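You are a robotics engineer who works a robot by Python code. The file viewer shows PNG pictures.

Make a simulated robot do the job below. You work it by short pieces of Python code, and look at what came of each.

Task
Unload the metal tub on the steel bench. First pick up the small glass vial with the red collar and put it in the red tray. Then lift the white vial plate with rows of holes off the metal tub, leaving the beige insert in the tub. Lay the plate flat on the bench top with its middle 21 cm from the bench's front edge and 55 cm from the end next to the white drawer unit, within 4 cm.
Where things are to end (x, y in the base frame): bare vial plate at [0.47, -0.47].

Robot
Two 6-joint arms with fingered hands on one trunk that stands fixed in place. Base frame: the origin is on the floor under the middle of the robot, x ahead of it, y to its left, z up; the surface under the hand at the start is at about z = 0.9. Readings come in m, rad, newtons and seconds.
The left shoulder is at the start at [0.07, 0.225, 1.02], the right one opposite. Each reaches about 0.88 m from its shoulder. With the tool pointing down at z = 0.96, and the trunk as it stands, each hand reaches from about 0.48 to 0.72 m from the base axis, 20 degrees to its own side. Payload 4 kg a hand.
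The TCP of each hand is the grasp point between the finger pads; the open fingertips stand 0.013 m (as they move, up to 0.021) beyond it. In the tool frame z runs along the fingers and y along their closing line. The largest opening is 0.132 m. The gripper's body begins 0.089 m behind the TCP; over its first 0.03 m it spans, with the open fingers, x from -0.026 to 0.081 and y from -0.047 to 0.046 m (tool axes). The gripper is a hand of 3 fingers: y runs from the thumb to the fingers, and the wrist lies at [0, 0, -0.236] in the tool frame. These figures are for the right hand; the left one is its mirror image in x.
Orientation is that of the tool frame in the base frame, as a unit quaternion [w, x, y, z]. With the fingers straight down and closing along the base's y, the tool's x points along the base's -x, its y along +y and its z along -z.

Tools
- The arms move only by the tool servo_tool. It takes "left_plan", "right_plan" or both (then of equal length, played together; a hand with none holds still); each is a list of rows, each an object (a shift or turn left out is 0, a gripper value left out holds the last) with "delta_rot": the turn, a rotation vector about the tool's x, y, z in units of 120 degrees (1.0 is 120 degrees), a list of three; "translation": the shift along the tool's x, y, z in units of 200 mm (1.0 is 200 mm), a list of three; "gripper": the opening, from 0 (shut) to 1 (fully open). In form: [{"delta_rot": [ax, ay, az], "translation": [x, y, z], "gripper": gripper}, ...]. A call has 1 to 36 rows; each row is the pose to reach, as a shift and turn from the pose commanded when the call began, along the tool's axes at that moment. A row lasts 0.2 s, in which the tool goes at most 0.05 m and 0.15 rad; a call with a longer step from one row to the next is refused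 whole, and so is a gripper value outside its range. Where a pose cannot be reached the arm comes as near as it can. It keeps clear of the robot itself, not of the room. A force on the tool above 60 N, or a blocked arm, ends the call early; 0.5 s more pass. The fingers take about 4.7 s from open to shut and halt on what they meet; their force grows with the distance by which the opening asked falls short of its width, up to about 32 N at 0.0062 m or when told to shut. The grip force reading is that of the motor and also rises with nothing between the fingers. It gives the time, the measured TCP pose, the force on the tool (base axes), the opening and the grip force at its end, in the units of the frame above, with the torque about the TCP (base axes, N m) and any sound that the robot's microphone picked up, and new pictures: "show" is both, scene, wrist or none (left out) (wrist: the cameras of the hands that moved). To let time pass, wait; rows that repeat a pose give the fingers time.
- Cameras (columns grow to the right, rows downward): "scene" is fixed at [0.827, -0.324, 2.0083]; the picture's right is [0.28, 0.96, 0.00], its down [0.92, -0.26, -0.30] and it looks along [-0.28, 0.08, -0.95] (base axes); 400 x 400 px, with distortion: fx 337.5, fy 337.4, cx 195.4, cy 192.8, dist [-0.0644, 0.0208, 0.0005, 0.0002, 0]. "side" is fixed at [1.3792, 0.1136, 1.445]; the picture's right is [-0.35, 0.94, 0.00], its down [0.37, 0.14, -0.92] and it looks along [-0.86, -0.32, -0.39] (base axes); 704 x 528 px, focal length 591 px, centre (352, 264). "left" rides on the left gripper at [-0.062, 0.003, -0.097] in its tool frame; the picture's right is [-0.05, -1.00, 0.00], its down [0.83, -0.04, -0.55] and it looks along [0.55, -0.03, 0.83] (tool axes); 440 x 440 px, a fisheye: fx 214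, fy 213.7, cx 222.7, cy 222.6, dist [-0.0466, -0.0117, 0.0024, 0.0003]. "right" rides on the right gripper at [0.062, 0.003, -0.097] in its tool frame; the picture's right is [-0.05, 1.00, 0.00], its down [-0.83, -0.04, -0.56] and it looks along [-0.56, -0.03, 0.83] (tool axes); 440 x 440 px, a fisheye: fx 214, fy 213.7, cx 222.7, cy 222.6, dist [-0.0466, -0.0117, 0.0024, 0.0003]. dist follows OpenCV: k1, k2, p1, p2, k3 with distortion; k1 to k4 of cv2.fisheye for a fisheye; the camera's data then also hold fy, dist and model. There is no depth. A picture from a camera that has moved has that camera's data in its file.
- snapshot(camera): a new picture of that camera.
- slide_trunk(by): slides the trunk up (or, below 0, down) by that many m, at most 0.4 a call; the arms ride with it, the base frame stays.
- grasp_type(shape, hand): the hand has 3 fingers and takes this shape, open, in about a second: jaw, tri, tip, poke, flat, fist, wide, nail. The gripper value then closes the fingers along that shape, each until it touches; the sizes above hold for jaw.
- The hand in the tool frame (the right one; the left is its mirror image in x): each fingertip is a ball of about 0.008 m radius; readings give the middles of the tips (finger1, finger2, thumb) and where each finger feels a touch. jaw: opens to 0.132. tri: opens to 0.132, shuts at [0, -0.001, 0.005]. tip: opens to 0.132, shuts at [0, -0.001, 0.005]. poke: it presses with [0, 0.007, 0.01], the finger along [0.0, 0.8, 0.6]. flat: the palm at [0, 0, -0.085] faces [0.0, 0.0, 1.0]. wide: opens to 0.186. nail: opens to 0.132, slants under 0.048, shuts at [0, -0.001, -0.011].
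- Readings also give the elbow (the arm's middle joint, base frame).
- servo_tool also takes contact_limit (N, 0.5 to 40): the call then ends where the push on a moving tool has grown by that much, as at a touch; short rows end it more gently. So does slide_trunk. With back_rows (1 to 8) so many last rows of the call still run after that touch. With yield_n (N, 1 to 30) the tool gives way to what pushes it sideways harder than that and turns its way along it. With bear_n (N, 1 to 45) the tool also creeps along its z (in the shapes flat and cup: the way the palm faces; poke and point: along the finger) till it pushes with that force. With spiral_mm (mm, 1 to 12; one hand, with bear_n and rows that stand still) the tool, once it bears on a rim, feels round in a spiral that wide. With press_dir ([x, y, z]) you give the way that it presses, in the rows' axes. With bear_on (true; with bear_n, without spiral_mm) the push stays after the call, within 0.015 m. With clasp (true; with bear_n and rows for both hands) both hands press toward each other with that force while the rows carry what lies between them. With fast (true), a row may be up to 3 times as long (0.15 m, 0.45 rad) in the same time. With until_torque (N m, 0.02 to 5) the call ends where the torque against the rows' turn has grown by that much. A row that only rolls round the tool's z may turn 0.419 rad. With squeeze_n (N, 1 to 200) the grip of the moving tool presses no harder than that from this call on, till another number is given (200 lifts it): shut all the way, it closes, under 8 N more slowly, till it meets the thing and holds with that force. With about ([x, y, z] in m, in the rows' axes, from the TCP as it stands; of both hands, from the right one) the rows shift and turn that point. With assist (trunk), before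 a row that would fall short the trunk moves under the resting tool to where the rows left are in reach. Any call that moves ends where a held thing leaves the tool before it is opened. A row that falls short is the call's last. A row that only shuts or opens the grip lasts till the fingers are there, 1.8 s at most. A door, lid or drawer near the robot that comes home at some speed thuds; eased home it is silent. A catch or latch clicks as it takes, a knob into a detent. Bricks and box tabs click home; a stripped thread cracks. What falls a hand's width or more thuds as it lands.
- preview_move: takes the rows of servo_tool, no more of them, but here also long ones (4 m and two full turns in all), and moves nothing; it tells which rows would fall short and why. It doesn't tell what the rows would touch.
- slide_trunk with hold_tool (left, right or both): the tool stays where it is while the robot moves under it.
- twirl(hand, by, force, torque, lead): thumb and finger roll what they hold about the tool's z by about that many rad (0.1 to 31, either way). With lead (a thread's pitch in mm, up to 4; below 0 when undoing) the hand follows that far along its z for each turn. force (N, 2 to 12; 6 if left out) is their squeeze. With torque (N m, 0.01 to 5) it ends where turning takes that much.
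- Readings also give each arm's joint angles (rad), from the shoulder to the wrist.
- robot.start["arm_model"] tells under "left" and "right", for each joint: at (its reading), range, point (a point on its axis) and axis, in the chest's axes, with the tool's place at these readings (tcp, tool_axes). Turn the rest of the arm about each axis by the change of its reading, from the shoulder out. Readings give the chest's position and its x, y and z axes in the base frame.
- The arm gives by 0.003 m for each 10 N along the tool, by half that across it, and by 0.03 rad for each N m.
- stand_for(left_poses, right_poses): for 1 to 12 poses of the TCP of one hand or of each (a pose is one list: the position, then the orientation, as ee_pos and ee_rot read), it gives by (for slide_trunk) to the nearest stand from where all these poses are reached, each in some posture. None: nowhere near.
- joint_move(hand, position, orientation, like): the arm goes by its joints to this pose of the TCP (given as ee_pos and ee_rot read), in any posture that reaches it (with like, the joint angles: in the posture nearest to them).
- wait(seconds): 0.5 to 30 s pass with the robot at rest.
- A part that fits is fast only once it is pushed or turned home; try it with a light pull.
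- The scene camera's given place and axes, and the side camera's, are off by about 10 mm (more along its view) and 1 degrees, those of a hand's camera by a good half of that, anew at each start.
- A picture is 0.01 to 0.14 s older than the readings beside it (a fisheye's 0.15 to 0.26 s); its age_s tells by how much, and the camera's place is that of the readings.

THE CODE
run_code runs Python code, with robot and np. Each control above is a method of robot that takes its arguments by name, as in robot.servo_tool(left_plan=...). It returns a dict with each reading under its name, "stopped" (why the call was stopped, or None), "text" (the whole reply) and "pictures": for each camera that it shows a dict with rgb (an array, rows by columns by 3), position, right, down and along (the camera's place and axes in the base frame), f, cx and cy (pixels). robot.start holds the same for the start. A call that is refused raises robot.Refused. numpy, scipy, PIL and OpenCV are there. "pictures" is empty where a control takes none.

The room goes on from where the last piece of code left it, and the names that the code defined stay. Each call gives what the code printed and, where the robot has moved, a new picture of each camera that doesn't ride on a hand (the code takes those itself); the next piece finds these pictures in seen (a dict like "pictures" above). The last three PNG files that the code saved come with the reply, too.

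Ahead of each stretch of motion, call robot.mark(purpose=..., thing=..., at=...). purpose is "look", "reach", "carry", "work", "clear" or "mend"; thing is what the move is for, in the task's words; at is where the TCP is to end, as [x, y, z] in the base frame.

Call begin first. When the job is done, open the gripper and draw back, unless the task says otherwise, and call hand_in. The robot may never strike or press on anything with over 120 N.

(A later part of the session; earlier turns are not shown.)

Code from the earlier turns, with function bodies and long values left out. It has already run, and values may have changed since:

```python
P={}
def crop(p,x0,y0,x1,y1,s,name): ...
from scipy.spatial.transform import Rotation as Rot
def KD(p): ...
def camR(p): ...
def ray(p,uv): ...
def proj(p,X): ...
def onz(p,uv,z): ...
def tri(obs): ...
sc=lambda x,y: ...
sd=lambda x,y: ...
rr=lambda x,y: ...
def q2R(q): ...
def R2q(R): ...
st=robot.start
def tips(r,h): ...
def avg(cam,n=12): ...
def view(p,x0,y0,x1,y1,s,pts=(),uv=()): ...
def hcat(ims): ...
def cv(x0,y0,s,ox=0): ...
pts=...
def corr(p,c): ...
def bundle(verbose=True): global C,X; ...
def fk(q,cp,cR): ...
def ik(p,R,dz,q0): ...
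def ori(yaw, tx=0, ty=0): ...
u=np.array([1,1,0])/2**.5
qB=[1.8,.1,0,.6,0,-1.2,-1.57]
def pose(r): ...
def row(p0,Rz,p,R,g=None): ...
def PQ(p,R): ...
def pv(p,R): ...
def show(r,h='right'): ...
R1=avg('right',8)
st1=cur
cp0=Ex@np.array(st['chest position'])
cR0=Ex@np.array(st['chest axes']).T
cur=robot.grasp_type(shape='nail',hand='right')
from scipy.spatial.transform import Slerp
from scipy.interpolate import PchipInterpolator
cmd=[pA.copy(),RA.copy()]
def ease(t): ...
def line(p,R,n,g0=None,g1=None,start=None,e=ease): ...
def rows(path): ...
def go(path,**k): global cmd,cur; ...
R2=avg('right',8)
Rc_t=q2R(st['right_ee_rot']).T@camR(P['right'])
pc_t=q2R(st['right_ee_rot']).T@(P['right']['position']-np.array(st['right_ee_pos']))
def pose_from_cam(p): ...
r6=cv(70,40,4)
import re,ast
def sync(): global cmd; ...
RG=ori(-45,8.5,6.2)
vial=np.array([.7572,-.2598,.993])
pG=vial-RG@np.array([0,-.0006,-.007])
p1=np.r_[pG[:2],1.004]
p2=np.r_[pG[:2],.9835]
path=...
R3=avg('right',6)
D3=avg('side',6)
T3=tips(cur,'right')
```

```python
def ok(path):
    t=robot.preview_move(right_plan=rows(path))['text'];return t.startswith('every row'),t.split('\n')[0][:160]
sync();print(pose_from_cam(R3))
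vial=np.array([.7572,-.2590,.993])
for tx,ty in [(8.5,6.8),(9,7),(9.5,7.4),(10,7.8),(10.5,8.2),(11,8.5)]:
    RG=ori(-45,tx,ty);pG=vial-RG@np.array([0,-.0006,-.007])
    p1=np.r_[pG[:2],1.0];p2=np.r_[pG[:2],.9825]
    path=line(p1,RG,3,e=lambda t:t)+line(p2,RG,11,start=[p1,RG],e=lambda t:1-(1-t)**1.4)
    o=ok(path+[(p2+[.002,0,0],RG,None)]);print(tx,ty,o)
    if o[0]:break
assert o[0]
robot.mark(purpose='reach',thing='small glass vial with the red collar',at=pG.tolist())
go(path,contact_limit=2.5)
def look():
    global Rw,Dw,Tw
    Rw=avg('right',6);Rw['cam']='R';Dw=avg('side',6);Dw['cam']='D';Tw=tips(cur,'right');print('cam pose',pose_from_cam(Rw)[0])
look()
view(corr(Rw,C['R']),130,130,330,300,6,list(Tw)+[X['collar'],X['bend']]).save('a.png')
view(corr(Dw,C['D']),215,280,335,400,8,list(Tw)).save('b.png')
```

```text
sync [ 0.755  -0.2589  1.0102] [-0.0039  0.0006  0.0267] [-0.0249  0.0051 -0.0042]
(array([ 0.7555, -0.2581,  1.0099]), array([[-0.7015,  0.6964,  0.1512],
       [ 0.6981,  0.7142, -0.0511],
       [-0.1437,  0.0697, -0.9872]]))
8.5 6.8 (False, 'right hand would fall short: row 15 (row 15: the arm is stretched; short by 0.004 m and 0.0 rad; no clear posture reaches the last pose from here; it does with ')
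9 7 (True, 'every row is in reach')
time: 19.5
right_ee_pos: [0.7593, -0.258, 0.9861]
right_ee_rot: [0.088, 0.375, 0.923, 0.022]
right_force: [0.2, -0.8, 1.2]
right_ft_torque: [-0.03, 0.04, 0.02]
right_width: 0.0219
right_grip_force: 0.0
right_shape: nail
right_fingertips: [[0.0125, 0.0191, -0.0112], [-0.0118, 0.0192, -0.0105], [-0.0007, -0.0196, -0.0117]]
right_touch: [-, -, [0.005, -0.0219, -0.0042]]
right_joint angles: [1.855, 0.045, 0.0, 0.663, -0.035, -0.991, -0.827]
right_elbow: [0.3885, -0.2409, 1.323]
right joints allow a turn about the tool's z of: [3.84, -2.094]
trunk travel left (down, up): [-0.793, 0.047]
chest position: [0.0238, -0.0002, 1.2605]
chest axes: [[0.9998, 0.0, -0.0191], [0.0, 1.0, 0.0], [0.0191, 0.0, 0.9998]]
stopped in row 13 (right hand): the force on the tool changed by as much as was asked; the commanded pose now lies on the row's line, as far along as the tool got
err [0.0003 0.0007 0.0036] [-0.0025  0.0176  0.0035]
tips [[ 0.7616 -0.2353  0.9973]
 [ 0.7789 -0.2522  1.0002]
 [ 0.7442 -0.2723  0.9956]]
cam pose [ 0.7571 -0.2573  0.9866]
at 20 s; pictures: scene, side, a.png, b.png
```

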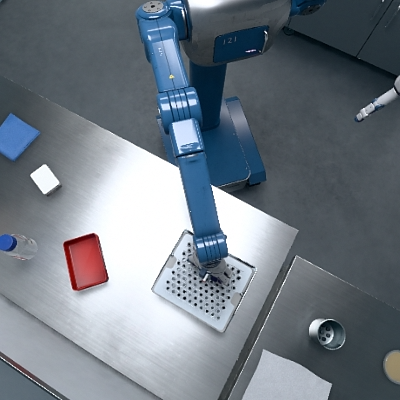

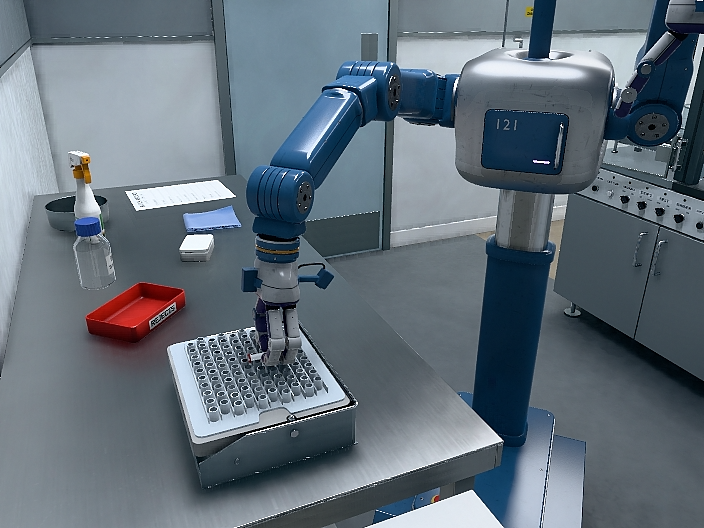

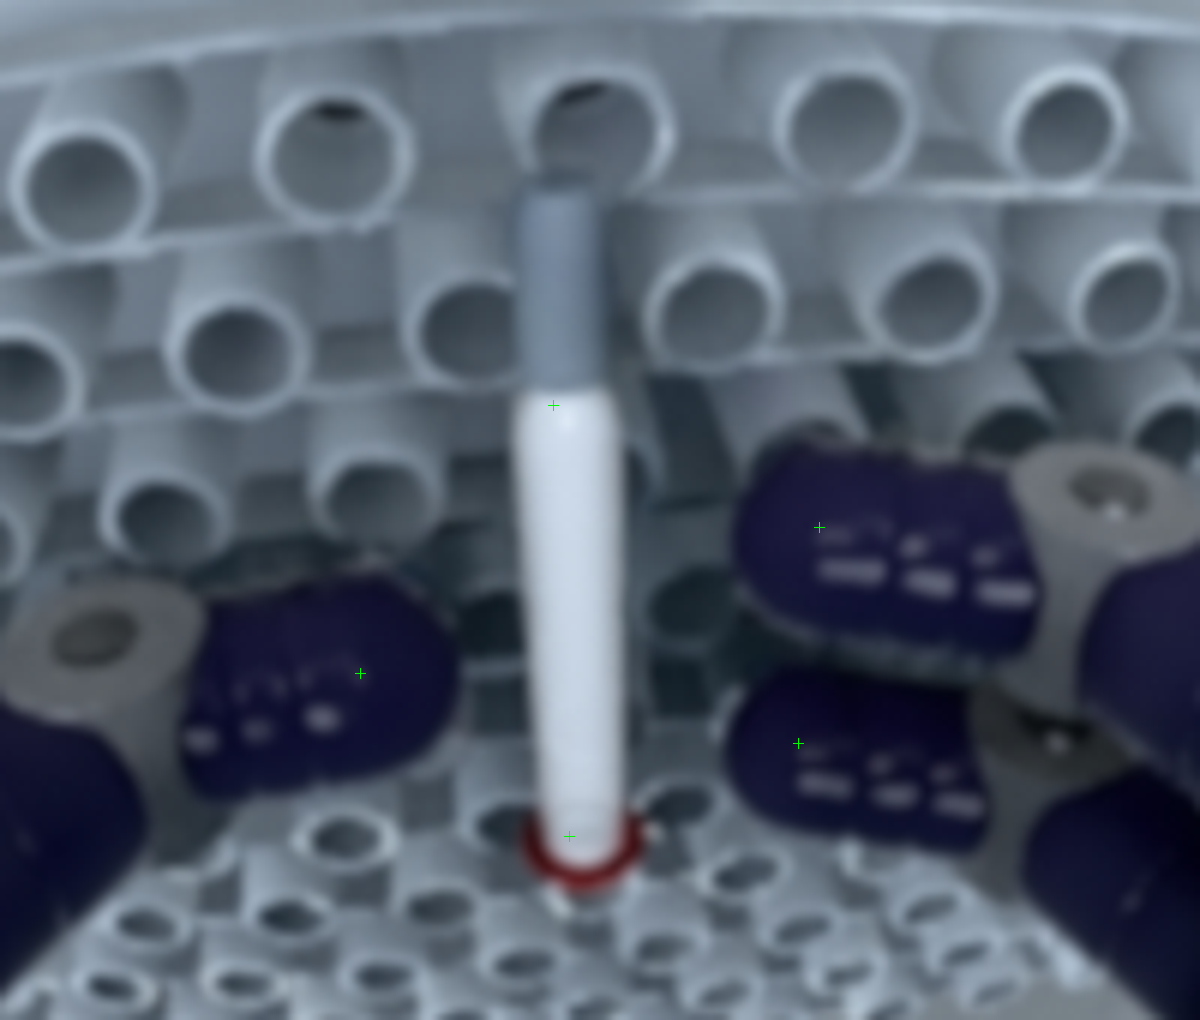

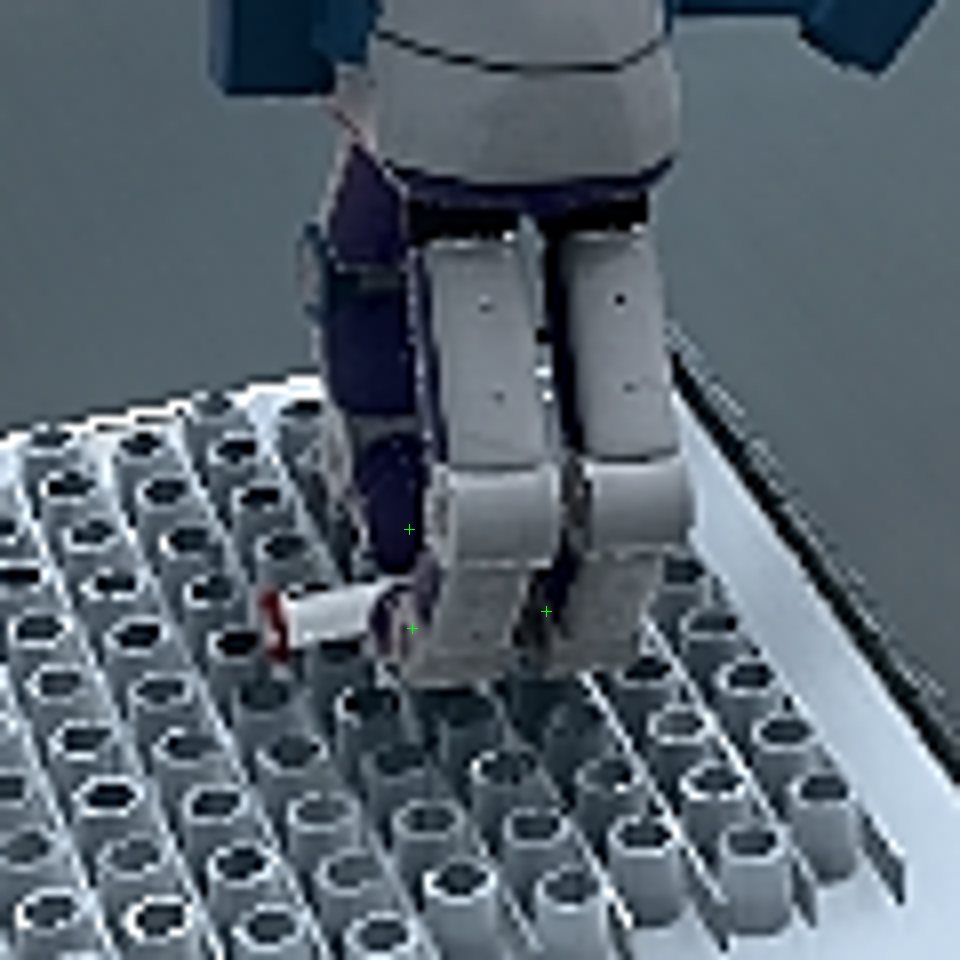

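```python
sync()
robot.mark(purpose='reach',thing='small glass vial with the red collar',at=cmd[0].tolist())
go([(cmd[0],cmd[1],0.0)],squeeze_n=5)
look()
view(corr(Rw,C['R']),130,130,330,300,6,list(Tw)+[X['collar'],X['bend']]).save('a.png')
view(corr(Dw,C['D']),215,280,335,400,8,list(Tw)).save('b.png')
```

```text
sync [ 0.7589 -0.2587  0.9855] [-0.0004 -0.0007 -0.0006] [ 0.0024 -0.0171 -0.0032]
time: 21.1
right_ee_pos: [0.7595, -0.2581, 0.9859]
right_ee_rot: [0.089, 0.375, 0.923, 0.022]
right_force: [-1.0, 0.4, 1.5]
right_mean force: [-0.07, 0.1, 1.22]
right_ft_torque: [-0.02, 0.0, 0.02]
right_width: 0.0028
right_grip_force: 4.8
right_shape: nail
right_fingertips: [[0.0118, 0.0082, -0.0112], [-0.0121, 0.0086, -0.0113], [0.0002, -0.0116, -0.0121]]
right_touch: [[0.0116, 0.0019, -0.0085], [-0.0141, 0.001, -0.0057], [0.0009, -0.005, -0.0097]]
right_joint angles: [1.855, 0.045, 0.0, 0.665, -0.035, -0.99, -0.827]
right_elbow: [0.3885, -0.2409, 1.323]
right joints allow a turn about the tool's z of: [3.84, -2.094]
trunk travel left (down, up): [-0.793, 0.047]
chest position: [0.0238, -0.0002, 1.2605]
chest axes: [[0.9998, 0.0, -0.0191], [0.0, 1.0, 0.0], [0.0191, 0.0, 0.9998]]
err [0.0006 0.0006 0.0004] [-0.0032  0.0153  0.0032]
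tips [[ 0.7548 -0.2437  0.996 ]
 [ 0.7719 -0.26    0.9997]
 [ 0.7492 -0.266   0.9965]]
cam pose [ 0.7573 -0.2573  0.9864]
at 21 s; pictures: scene, side, a.png, b.png
```

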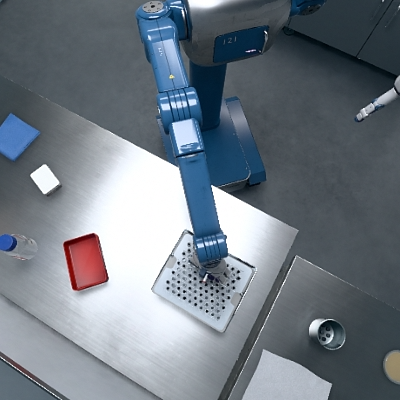

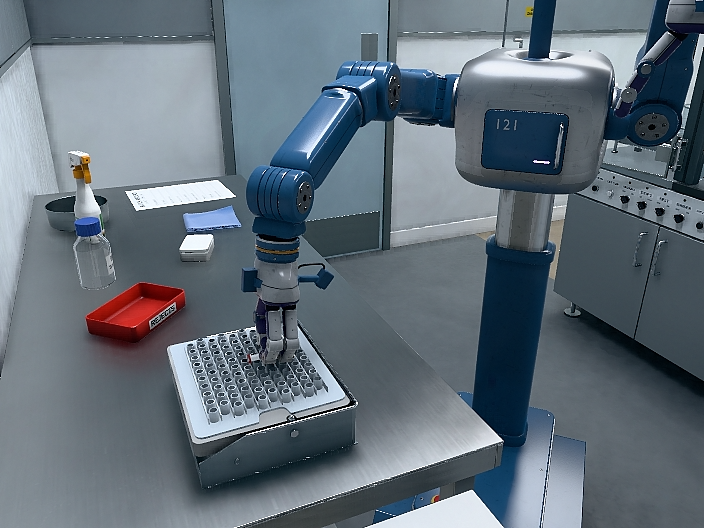

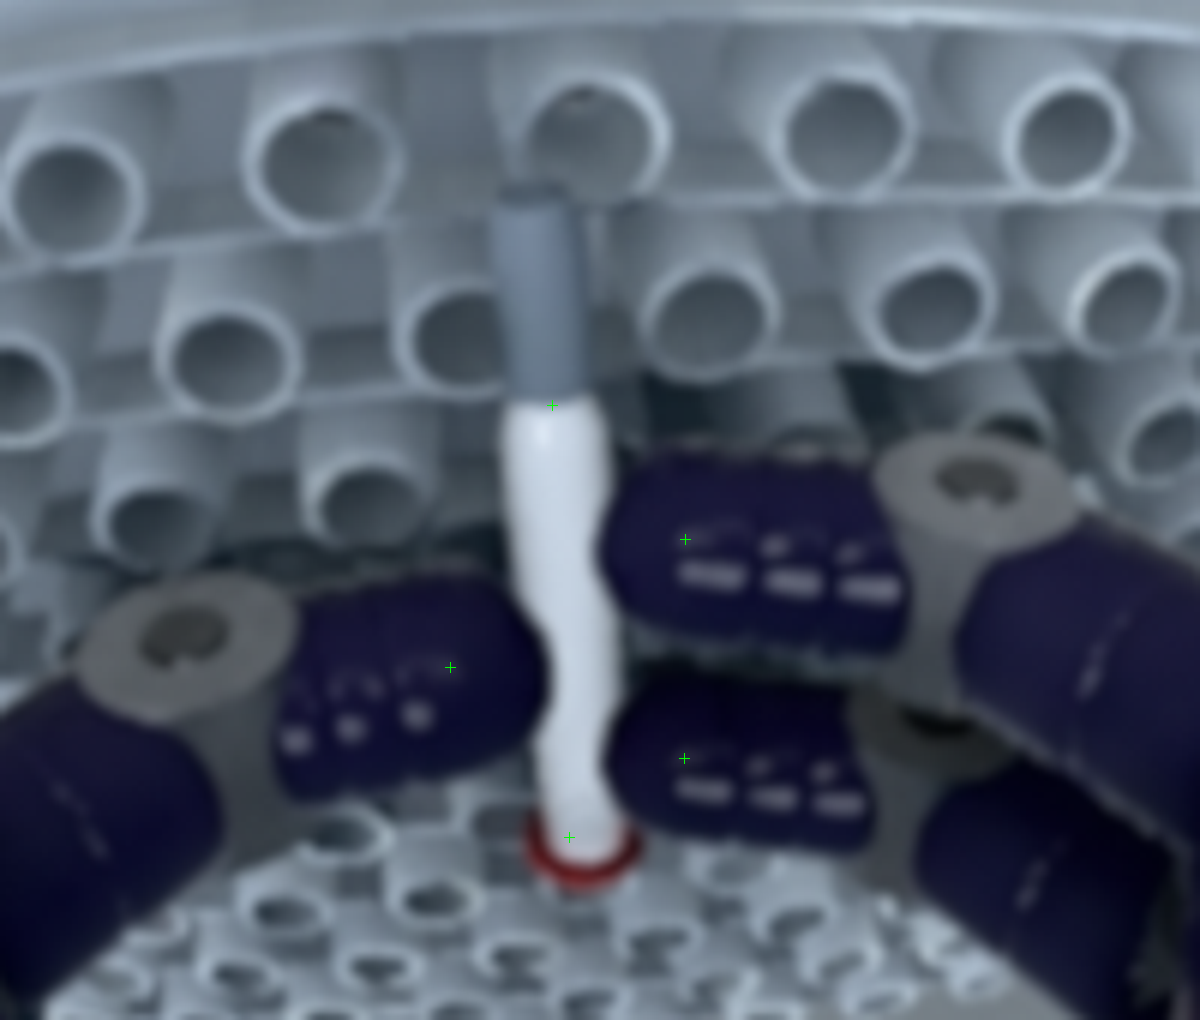

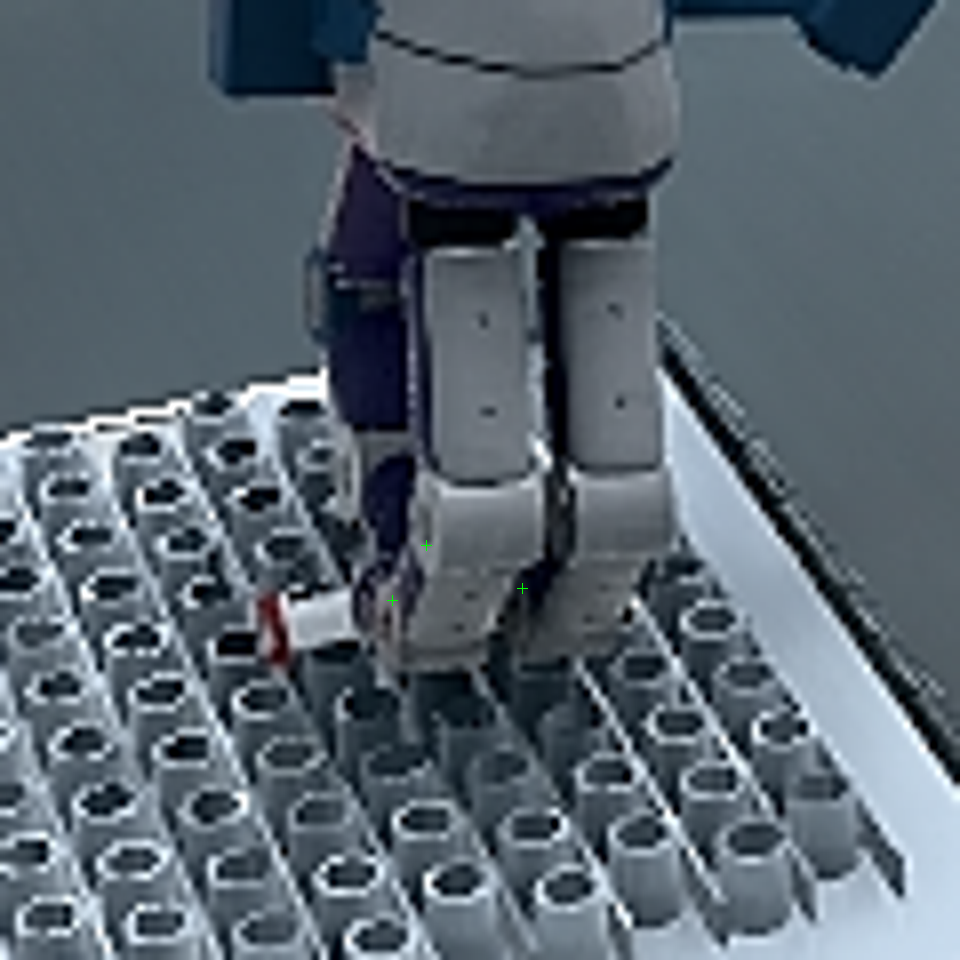

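```python
robot.mark(purpose='carry',thing='small glass vial with the red collar',at=[.615,-.62,.906])
path=line(cmd[0]+[-.001,0,.022],cmd[1],5)
assert ok(path)[0]
go(path)
look()
view(corr(Rw,C['R']),130,130,330,300,6,list(Tw)).save('a.png')
view(corr(Dw,C['D']),215,280,335,400,8,list(Tw)).save('b.png')
```

```text
time: 22.6
right_ee_pos: [0.7579, -0.2582, 1.007]
right_ee_rot: [0.089, 0.375, 0.923, 0.022]
right_force: [-0.2, -0.3, -0.2]
right_ft_torque: [0.04, -0.03, 0.01]
right_width: 0.0014
right_grip_force: 4.9
right_shape: nail
right_fingertips: [[0.0118, 0.0082, -0.0112], [-0.0121, 0.0086, -0.0113], [0.0002, -0.0116, -0.0121]]
right_touch: [[0.0096, 0.0027, -0.0043], [-0.0114, 0.0023, -0.0036], [-0.0031, -0.0058, -0.0045]]
right_joint angles: [1.908, 0.049, 0.0, 0.7, -0.037, -1.005, -0.829]
right_elbow: [0.3817, -0.2408, 1.3377]
right joints allow a turn about the tool's z of: [3.84, -2.094]
trunk travel left (down, up): [-0.793, 0.047]
chest position: [0.0238, -0.0002, 1.2605]
chest axes: [[0.9998, 0.0, -0.0191], [0.0, 1.0, -0.0001], [0.0191, 0.0001, 0.9998]]
err [-0.      0.0005 -0.0005] [-0.0032  0.0153  0.0032]
tips [[ 0.7532 -0.2438  1.0171]
 [ 0.7703 -0.2601  1.0208]
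 [ 0.7476 -0.2661  1.0176]]
cam pose [ 0.7562 -0.2586  1.0082]
at 23 s; pictures: scene, side, a.png, b.png
```

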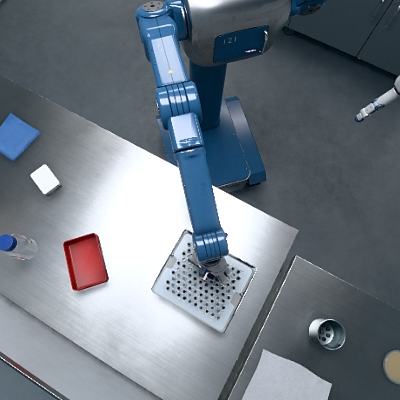

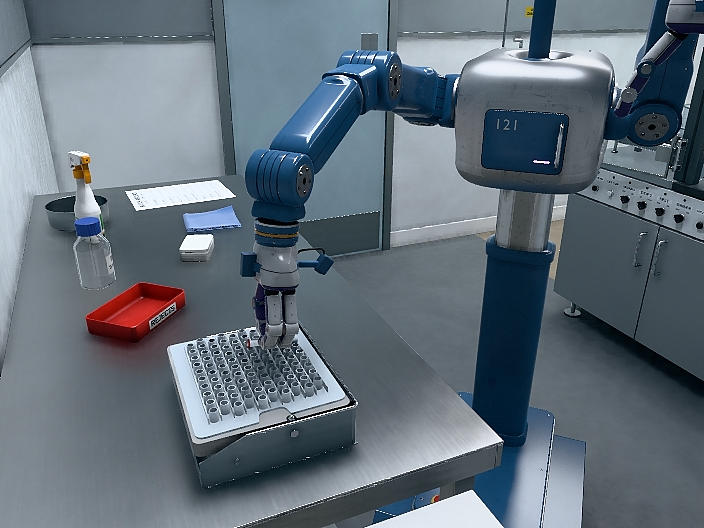

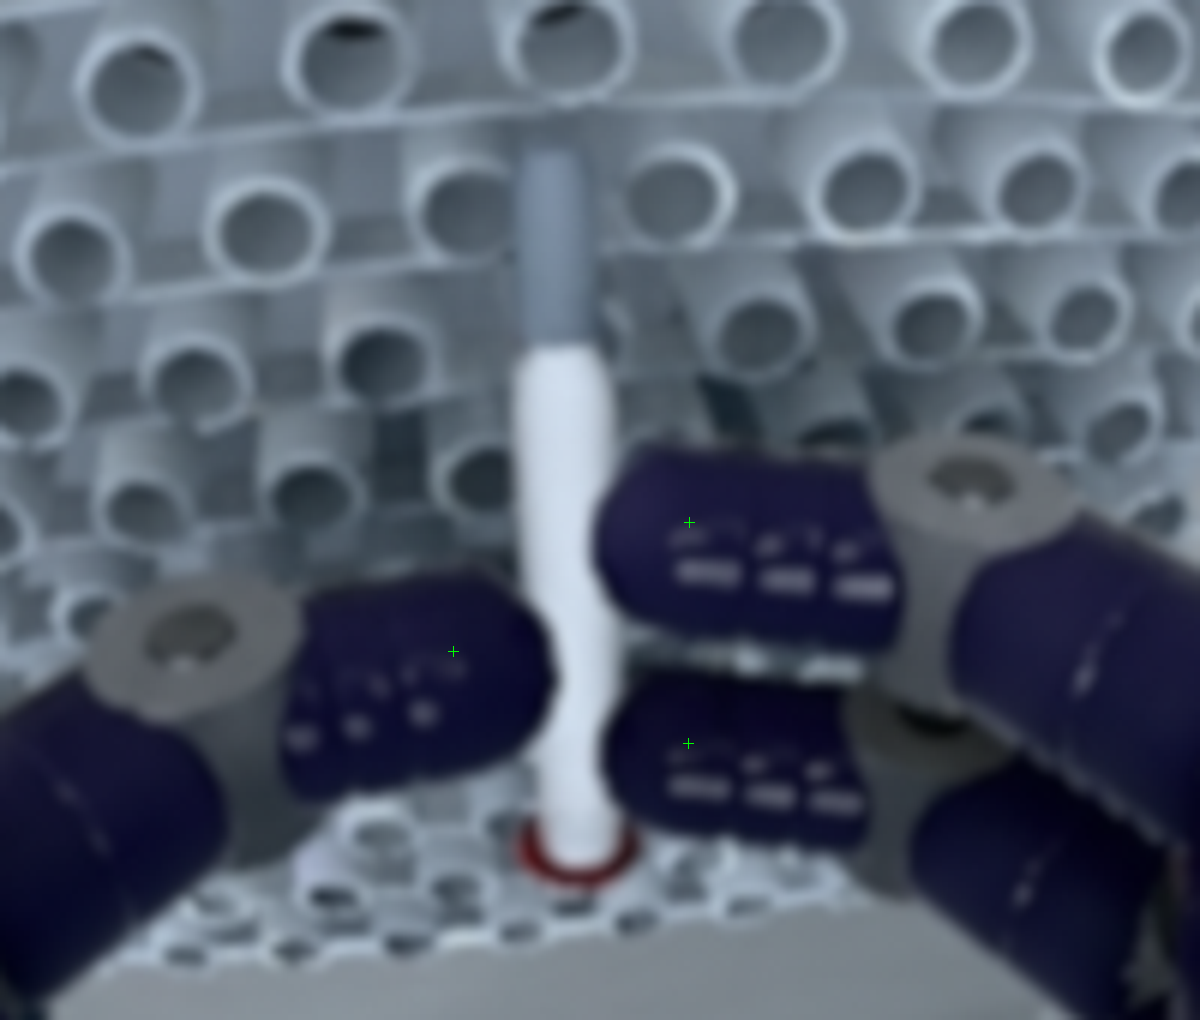

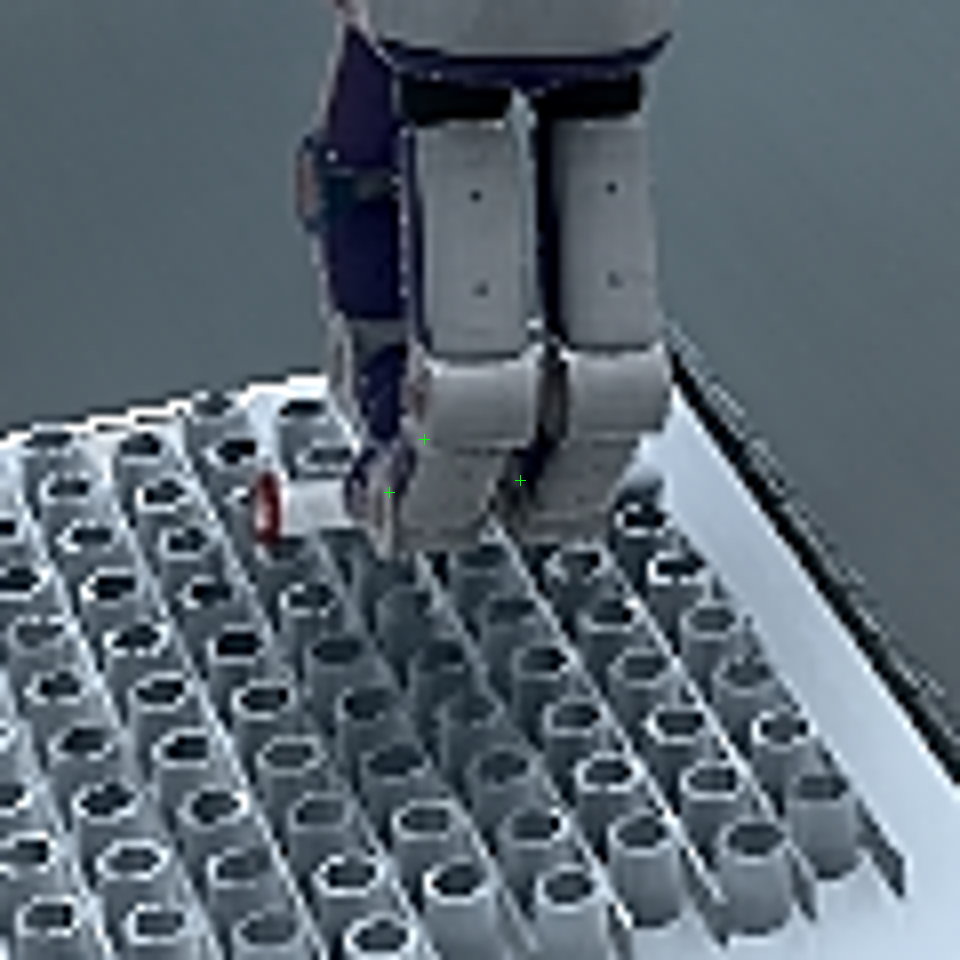

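```python
def tool_pt(p,uv,xt):
    pc_=corr(p,C['R']);pp,R=pose_from_cam(p);o=R.T@(pc_['position']-pp);d=R.T@ray(pc_,uv);return o+d*(xt-o[0])/d[0]
print([tool_pt(R2,r6(*a),x) for a,x in [((1228,845),.022),((990,690),.022),((285,780),.011),((85,950),.014)]])
def spline(way,Rend,n,g=None,Rs=None):
    W=np.array([cmd[0]]+[np.array(w,float) for w in way]);d=np.r_[0,np.cumsum(np.linalg.norm(np.diff(W,axis=0),axis=1))];f=PchipInterpolator(d/d[-1],W)
    sl=Slerp([0,1],Rot.from_matrix([cmd[1],Rend]));o=[]
    for i in range(1,n+1):
        s=ease(i/n);sr=s if Rs is None else Rs(i/n,s)
        o.append((f(s),sl(float(np.clip(sr,0,1))).as_matrix(),None if g is None else g(i/n)))
    return o
RT=ori(-80,5,8);pT=np.array([.607,-.626,.925])
path=spline([[.735,-.30,1.025],[.64,-.53,1.01],[.609,-.62,.965],pT],RT,24,Rs=lambda t,s:s/.9)
print(ok(path+[(pT+[.002,0,-.025],RT,None)]))
body=np.array([[.043,0,-.004],[-.03,0,-.004],[.022,.062,-.03],[-.022,.062,-.03],[.014,-.068,-.03],[-.014,-.068,-.03]])
print(pT+body@RT.T,[X[k] for k in ['r1','r2','r3','r4']])
print(np.array([p for p,_,_ in path]))
```

```text
[array([ 0.022 ,  0.0553, -0.0513]), array([ 0.022 ,  0.0392, -0.0246]), array([ 0.011 , -0.0388, -0.0216]), array([ 0.014 , -0.051 , -0.0521])]
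(False, 'right hand would fall short: row 25 (row 25: the arm is stretched; short by 0.007 m and 0.0 rad; the last pose is in reach with the trunk moved by -0.05 m; with')
[[ 0.599  -0.5836  0.9252]
 [ 0.6116 -0.6552  0.9316]
 [ 0.659  -0.5912  0.9613]
 [ 0.6666 -0.6344  0.9651]
 [ 0.5338 -0.6229  0.9439]
 [ 0.5387 -0.6504  0.9464]] [array([ 0.5382, -0.5733,  0.9365]), array([ 0.6922, -0.564 ,  0.9364]), array([ 0.6951, -0.6683,  0.9362]), array([ 0.5431, -0.6737,  0.9367])]
[[ 0.7569 -0.2605  1.0085]
 [ 0.7538 -0.2657  1.0114]
 [ 0.749  -0.2741  1.0162]
 [ 0.7426 -0.2854  1.0218]
 [ 0.7352 -0.2996  1.025 ]
 [ 0.7269 -0.3167  1.0249]
 [ 0.7178 -0.3363  1.0246]
 [ 0.708  -0.3582  1.0239]
 [ 0.6978 -0.382   1.023 ]
 [ 0.6874 -0.4071  1.0216]
 [ 0.6769 -0.4331  1.0199]
 [ 0.6666 -0.4594  1.0177]
 [ 0.6567 -0.4854  1.0152]
 [ 0.6472 -0.5105  1.0125]
 [ 0.6384 -0.5344  1.0093]
 [ 0.6292 -0.5602  1.0031]
 [ 0.6207 -0.5852  0.9936]
 [ 0.6141 -0.6048  0.9824]
 [ 0.6101 -0.6168  0.9709]
 [ 0.6084 -0.6217  0.9595]
 [ 0.6076 -0.6243  0.9464]
 [ 0.6071 -0.6256  0.935 ]
 [ 0.607  -0.626   0.9276]
 [ 0.607  -0.626   0.925 ]]
at 23 s; pictures: scene, side
```

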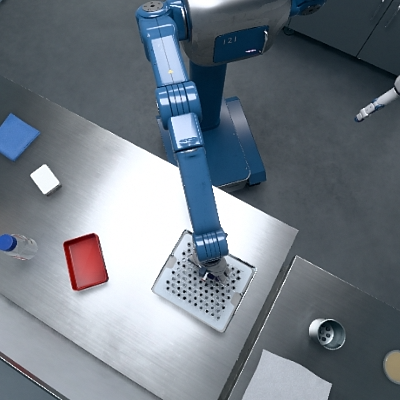

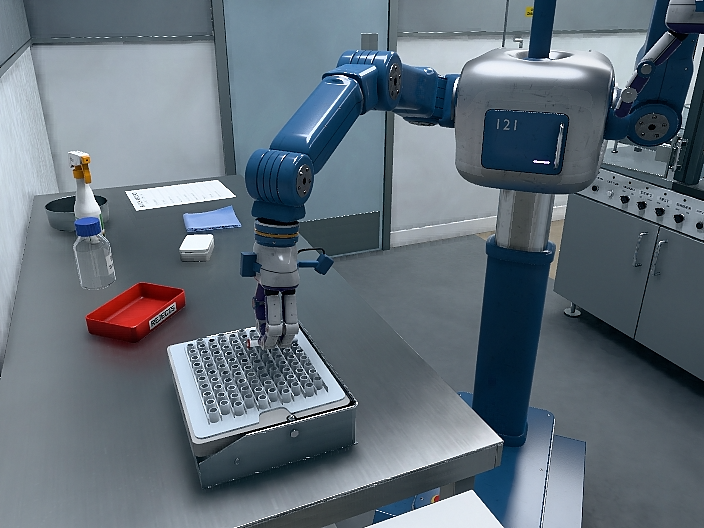

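```python
pT=np.array([.608,-.626,.918])
for tx,ty in [(6.5,8),(7,8.5),(7.5,9),(8,9.5)]:
    RT=ori(-70,tx,ty)
    path=spline([[.735,-.30,1.025],[.64,-.53,1.01],[.610,-.621,.965],pT],RT,24,Rs=lambda t,s:s/.9)
    o=ok(path+[(pT+[.002,0,-.02],RT,None)]);print(tx,ty,o)
    if o[0]:break
assert o[0]
robot.mark(purpose='carry',thing='small glass vial with the red collar',at=[.608,-.626,.906])
go(path)
look()
view(corr(Rw,C['R']),60,60,400,340,3,list(Tw)).save('a.png')
view(corr(Dw,C['D']),70,230,210,350,7,list(Tw)).save('b.png')
```

```text
6.5 8 (True, 'every row is in reach')
time: 27.8
right_ee_pos: [0.6083, -0.6269, 0.9177]
right_ee_rot: [0.082, 0.567, 0.819, 0.025]
right_force: [0.0, -0.2, 0.3]
right_ft_torque: [0.0, 0.01, 0.0]
right_width: 0.0011
right_grip_force: 4.8
right_shape: nail
right_fingertips: [[0.0127, 0.0069, -0.0102], [-0.0125, 0.0068, -0.0103], [-0.0009, -0.0121, -0.0116]]
right_touch: [[0.0132, 0.0022, -0.0038], [-0.0103, 0.0019, -0.0025], [-0.0003, -0.0058, -0.0037]]
right_joint angles: [1.801, 0.721, 0.0, 0.675, -0.089, -0.899, -1.031]
right_elbow: [0.3151, -0.4369, 1.2849]
right joints allow a turn about the tool's z of: [4.014, -1.92]
trunk travel left (down, up): [-0.793, 0.047]
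chest position: [0.0238, -0.0004, 1.2605]
chest axes: [[0.9998, 0.0, -0.0192], [0.0, 1.0, 0.0001], [0.0192, -0.0001, 0.9998]]
err [ 0.0003 -0.0009 -0.0003] [0.0053 0.0067 0.003 ]
tips [[ 0.6087 -0.6121  0.9273]
 [ 0.6172 -0.6356  0.9301]
 [ 0.5955 -0.6314  0.9276]]
cam pose [ 0.6072 -0.6257  0.9189]
at 28 s; pictures: scene, side, a.png, b.png
```

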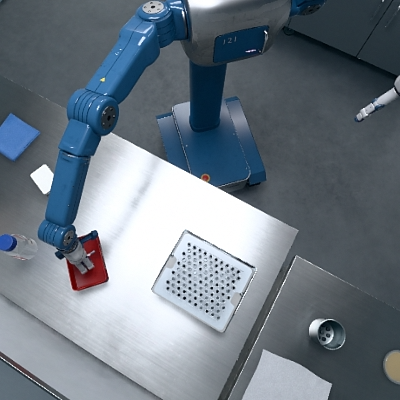

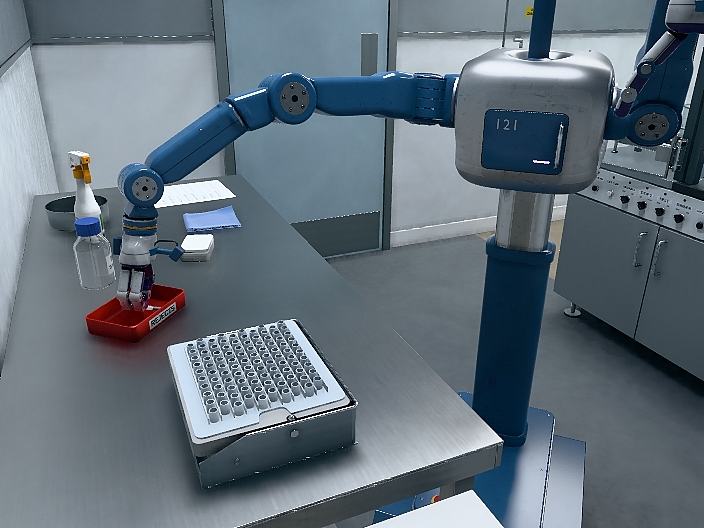

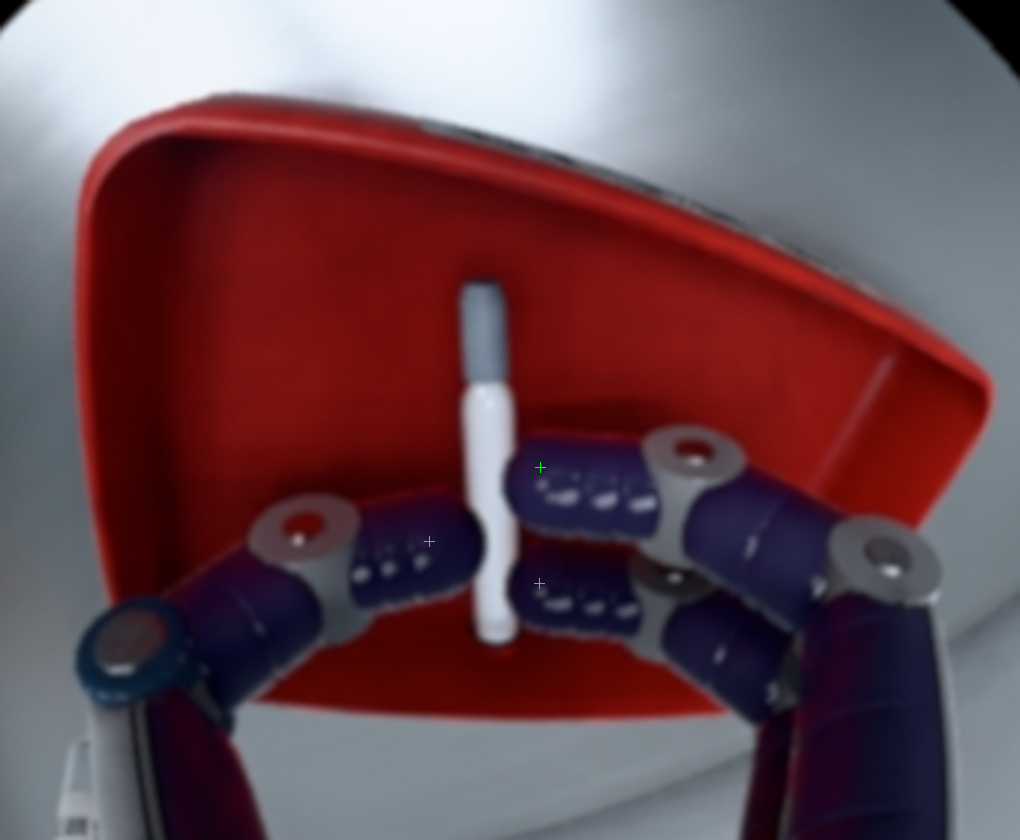

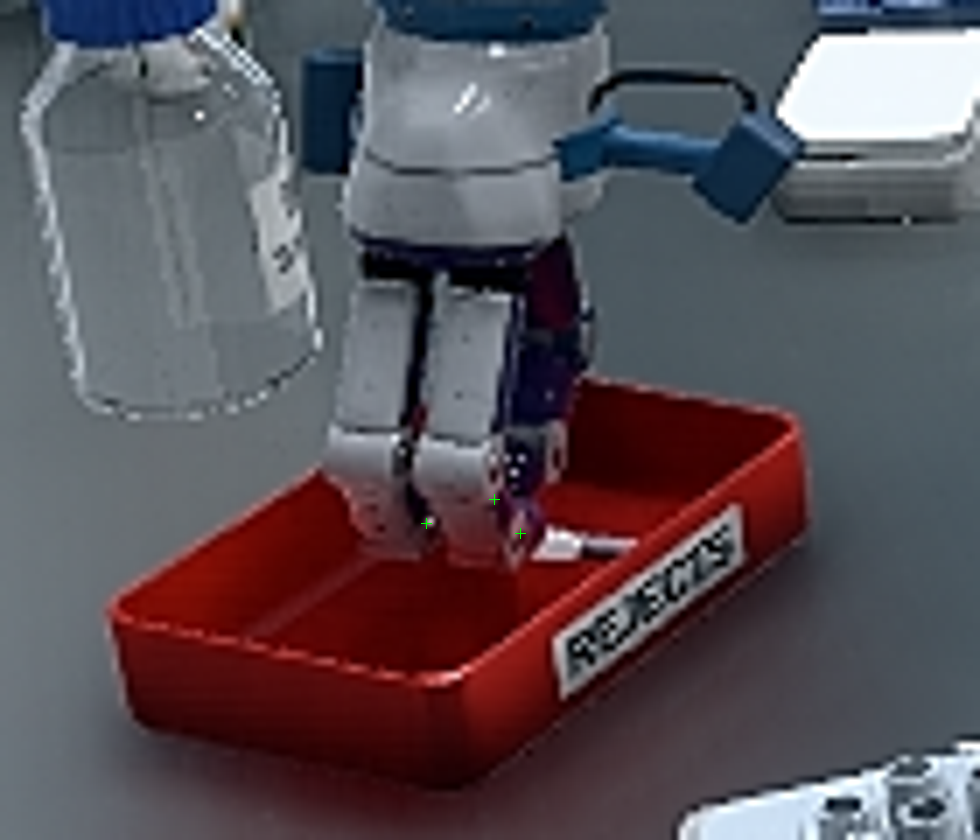

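```python
robot.mark(purpose='carry',thing='small glass vial with the red collar',at=[.608,-.626,.906])
path=line([.608,-.626,.9055],RT,6,e=lambda t:1-(1-t)**1.5);assert ok(path)[0]
go(path,contact_limit=1.5)
look();i1=view(corr(Rw,C['R']),120,120,330,310,3)
sync()
robot.mark(purpose='clear',thing='small glass vial with the red collar',at=cmd[0].tolist())
go([(cmd[0],cmd[1],.15)])
look()
hcat([i1,view(corr(Rw,C['R']),120,120,330,310,3)]).save('a.png')
view(corr(Dw,C['D']),70,230,210,350,7,list(Tw)).save('b.png')
```

```text
time: 29.6
right_ee_pos: [0.6075, -0.6256, 0.9069]
right_ee_rot: [0.084, 0.568, 0.818, 0.026]
right_force: [-0.3, 0.1, 0.3]
right_ft_torque: [0.01, 0.02, 0.0]
right_width: 0.001
right_grip_force: 5.2
right_shape: nail
right_fingertips: [[0.0122, 0.0072, -0.0094], [-0.0125, 0.0068, -0.0103], [-0.0004, -0.0121, -0.012]]
right_touch: [[0.008, 0.0021, -0.0048], [-0.008, 0.0015, -0.0028], [-0.001, -0.0066, -0.003]]
right_joint angles: [1.778, 0.719, 0.0, 0.675, -0.068, -0.876, -1.035]
right_elbow: [0.3139, -0.4385, 1.281]
right joints allow a turn about the tool's z of: [4.014, -1.92]
trunk travel left (down, up): [-0.793, 0.047]
chest position: [0.0237, -0.0003, 1.2605]
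chest axes: [[0.9998, 0.0, -0.019], [0.0, 1.0, 0.0], [0.019, 0.0, 0.9998]]
stopped in row 6 (right hand): the force on the tool changed by as much as was asked; the commanded pose now lies on the row's line, as far along as the tool got
err [-0.0005  0.0004  0.0014] [0.0049 0.0021 0.0003]
tips [[ 0.6084 -0.6112  0.9158]
 [ 0.6163 -0.6343  0.9193]
 [ 0.5944 -0.6296  0.9171]]
cam pose [ 0.6076 -0.6239  0.9078]
sync [ 0.608  -0.6256  0.9074] [0.0005 0.     0.0005] [-0.0049 -0.0019 -0.0003]
time: 31.2
right_ee_pos: [0.6085, -0.6255, 0.9076]
right_ee_rot: [0.078, 0.567, 0.82, 0.027]
right_force: [-0.4, 0.3, 0.0]
right_mean force: [0.0, -0.15, 0.15]
right_ft_torque: [0.01, 0.01, -0.02]
right_width: 0.0184
right_grip_force: 0.1
right_shape: nail
right_fingertips: [[0.0122, 0.0183, -0.0102], [-0.012, 0.0181, -0.0092], [-0.0002, -0.0202, -0.0127]]
right_joint angles: [1.747, 0.712, 0.0, 0.625, -0.04, -0.916, -1.052]
right_elbow: [0.3149, -0.4378, 1.2726]
right joints allow a turn about the tool's z of: [4.014, -1.92]
trunk travel left (down, up): [-0.793, 0.047]
chest position: [0.0239, -0.0004, 1.2605]
chest axes: [[0.9998, 0.0, -0.0192], [0.0, 1.0, 0.0001], [0.0192, -0.0001, 0.9998]]
err [0.0005 0.0001 0.0002] [0.0131 0.0109 0.0047]
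tips [[ 0.6196 -0.6071  0.9189]
 [ 0.6279 -0.6299  0.9202]
 [ 0.5879 -0.6323  0.9175]]
cam pose [ 0.6061 -0.6248  0.9079]
at 31 s; pictures: scene, side, a.png, b.png
```

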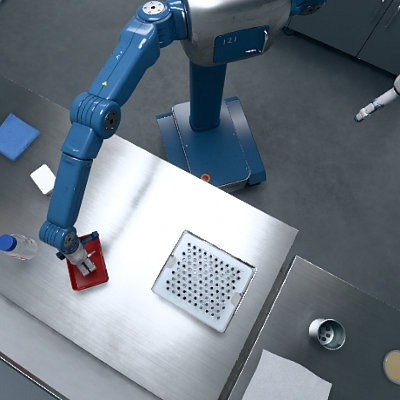

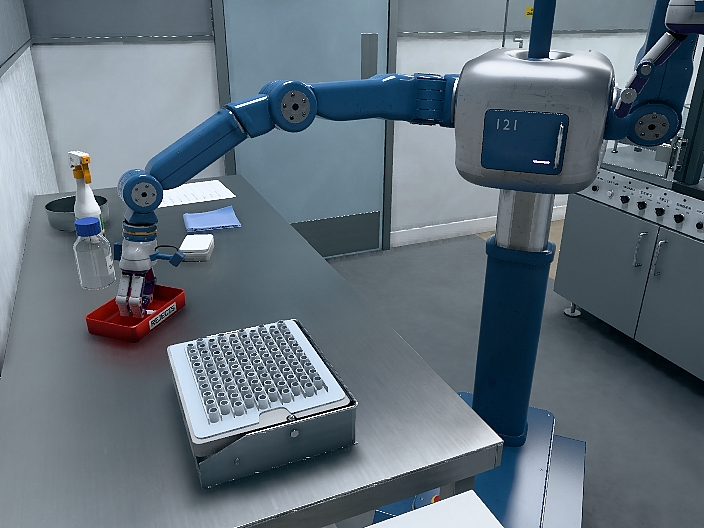

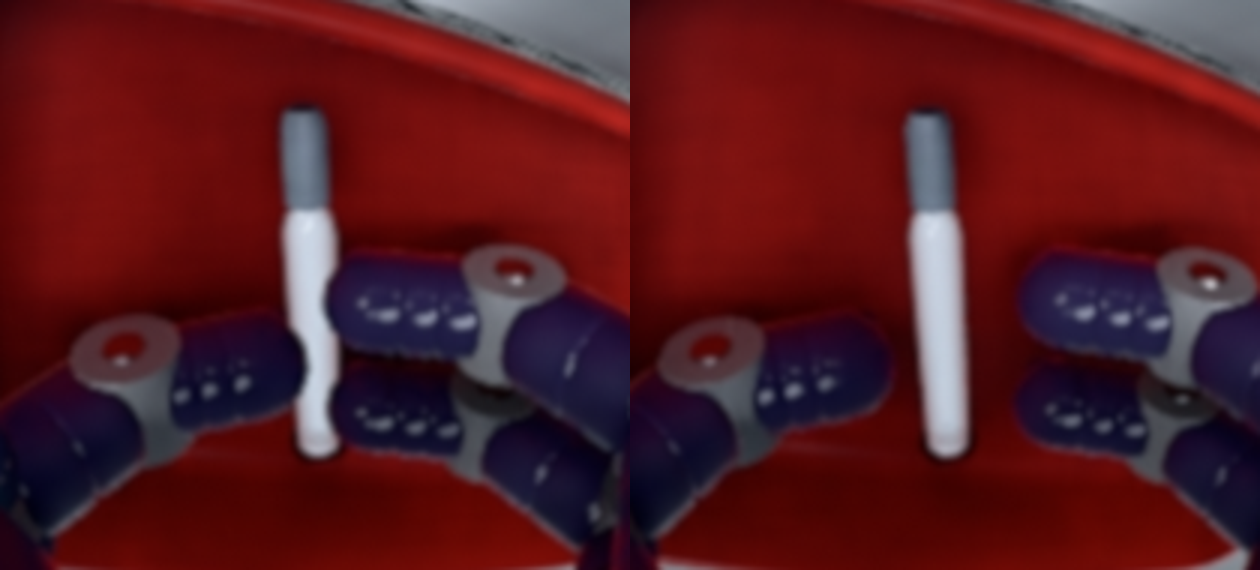

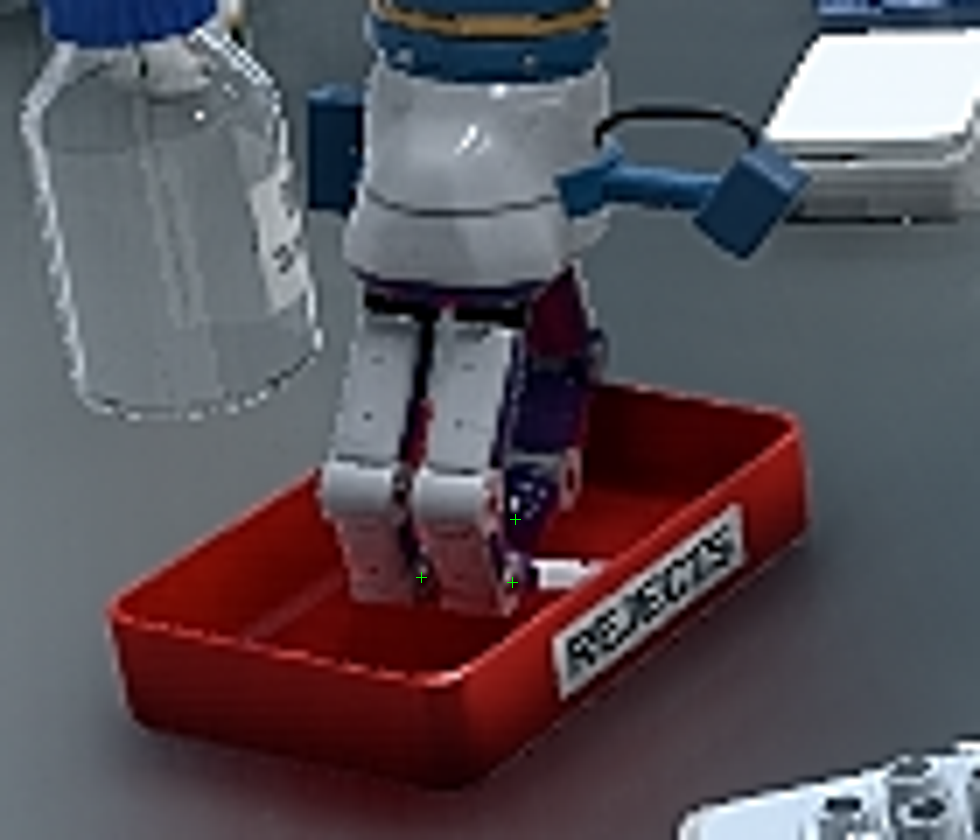

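```python
S4=avg('scene',10);S4['cam']='S';D4=avg('side',10);D4['cam']='D'
cpT,cRT=cp0.copy(),cR0.copy();cpF,cRF=np.array(st['chest position']),np.array(st['chest axes']).T
def ik2(p,R,dz,q0):
    global cp0,cR0
    cp0,cR0=cpF,cRF;a=ik(p,R,dz,q0);cp0,cR0=cpT,cRT;b=ik(p,R,dz,q0);return a,b
pc=np.mean([X[k] for k in ['ta','tb','tc','td']],0);print(pc,np.mean([X[k] for k in ['pa','pb','pc','pd']],0))
tgt=np.array([.466,-.467,.915])
for turn in [20,10,0,-20,-40,-60,-75,-90]:
    Rz=Rot.from_euler('z',turn,degrees=True).as_matrix();R=Rz@ori(39,12,0);p=tgt-Rz@u*.048
    for dz in (.24,.285):
        a,b=ik2(p,R,dz,[2.5,1,0,1.7,-1,-1.2,-1.5]);print(turn,dz,a,b)
g=[X['tc']+(X['tb']-X['tc'])*i/9 for i in range(10)]+[X['td']+(X['ta']-X['td'])*i/9 for i in range(10)]
view(corr(D4,C['D']),160,310,365,455,7,g+[X[k] for k in ['pa','pb','pc','pd']]).save('a.png')
view(corr(R2,C['R']),80,80,380,190,5).save('b.png')
```

```text
[ 0.7745 -0.2805  0.9865] [ 0.7747 -0.2797  0.9721]
20 0.24 (array([ 2.52,  1.25,  0.  ,  1.59, -1.03, -0.84, -2.72]), 0.0) (array([ 2.83,  1.57,  0.  ,  1.65, -1.41, -1.14, -2.59]), 0.006)
20 0.285 (array([ 2.28,  1.12,  0.  ,  1.54, -0.78, -0.65, -2.88]), 0.0) (array([ 2.49,  1.34,  0.  ,  1.62, -1.13, -0.78, -2.7 ]), 0.0)
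10 0.24 (array([ 2.69,  1.44,  0.  ,  1.67, -1.31, -0.96, -2.4 ]), 0.0) (array([ 2.82,  1.57,  0.  ,  1.68, -1.45, -1.12, -2.38]), 0.0169)
10 0.285 (array([ 2.37,  1.22,  0.  ,  1.61, -1.01, -0.65, -2.56]), 0.0) (array([ 2.69,  1.57,  0.  ,  1.68, -1.45, -0.96, -2.39]), 0.0036)
0 0.24 (array([ 2.81,  1.57,  0.  ,  1.72, -1.5 , -1.07, -2.15]), 0.0071) (array([ 2.82,  1.57,  0.  ,  1.72, -1.5 , -1.1 , -2.15]), 0.0262)
0 0.285 (array([ 2.47,  1.33,  0.  ,  1.69, -1.26, -0.7 , -2.22]), 0.0) (array([ 2.68,  1.57,  0.  ,  1.72, -1.51, -0.94, -2.16]), 0.0126)
-20 0.24 (array([ 2.8 ,  1.57,  0.  ,  1.82, -1.64, -1.06, -1.65]), 0.0186) (array([ 2.81,  1.57,  0.  ,  1.83, -1.64, -1.09, -1.64]), 0.0375)
-20 0.285 (array([ 2.66,  1.57,  0.  ,  1.81, -1.67, -0.9 , -1.65]), 0.0042) (array([ 2.66,  1.57,  0.  ,  1.82, -1.68, -0.92, -1.63]), 0.0235)
-40 0.24 (array([ 2.79,  1.57,  0.  ,  1.93, -1.79, -1.08, -1.13]), 0.0182) (array([ 2.8 ,  1.57,  0.  ,  1.96, -1.81, -1.12, -1.1 ]), 0.0365)
-40 0.285 (array([ 2.65,  1.57,  0.  ,  1.92, -1.85, -0.93, -1.11]), 0.0039) (array([ 2.65,  1.57,  0.  ,  1.94, -1.87, -0.95, -1.08]), 0.0226)
-60 0.24 (array([ 2.78,  1.57,  0.  ,  2.03, -1.91, -1.13, -0.65]), 0.0061) (array([ 2.79,  1.57,  0.  ,  2.06, -1.93, -1.17, -0.62]), 0.0237)
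-60 0.285 (array([ 2.46,  1.27,  0.  ,  1.99, -1.88, -0.73, -0.48]), 0.0) (array([ 2.65,  1.57,  0.  ,  2.04, -2.01, -1.01, -0.58]), 0.0102)
-75 0.24 (array([ 2.59,  1.23,  0.  ,  2.06, -1.82, -0.87, -0.2 ]), 0.0) (array([ 2.79,  1.57,  0.  ,  2.12, -1.98, -1.21, -0.3 ]), 0.0084)
-75 0.285 (array([ 2.35,  1.05,  0.  ,  2.  , -1.88, -0.62, -0.03]), 0.0) (array([ 2.51,  1.33,  0.  ,  2.08, -2.  , -0.86, -0.13]), 0.0)
-90 0.24 (array([ 2.47,  0.97,  0.  ,  2.04, -1.72, -0.72,  0.17]), 0.0) (array([ 2.6 ,  1.19,  0.  ,  2.12, -1.85, -0.92,  0.15]), 0.0)
-90 0.285 (array([ 2.28,  0.86,  0.  ,  1.98, -1.81, -0.56,  0.32]), 0.0) (array([ 2.37,  1.02,  0.  ,  2.06, -1.93, -0.68,  0.32]), 0.0)
at 31 s; pictures: a.png, b.png
```

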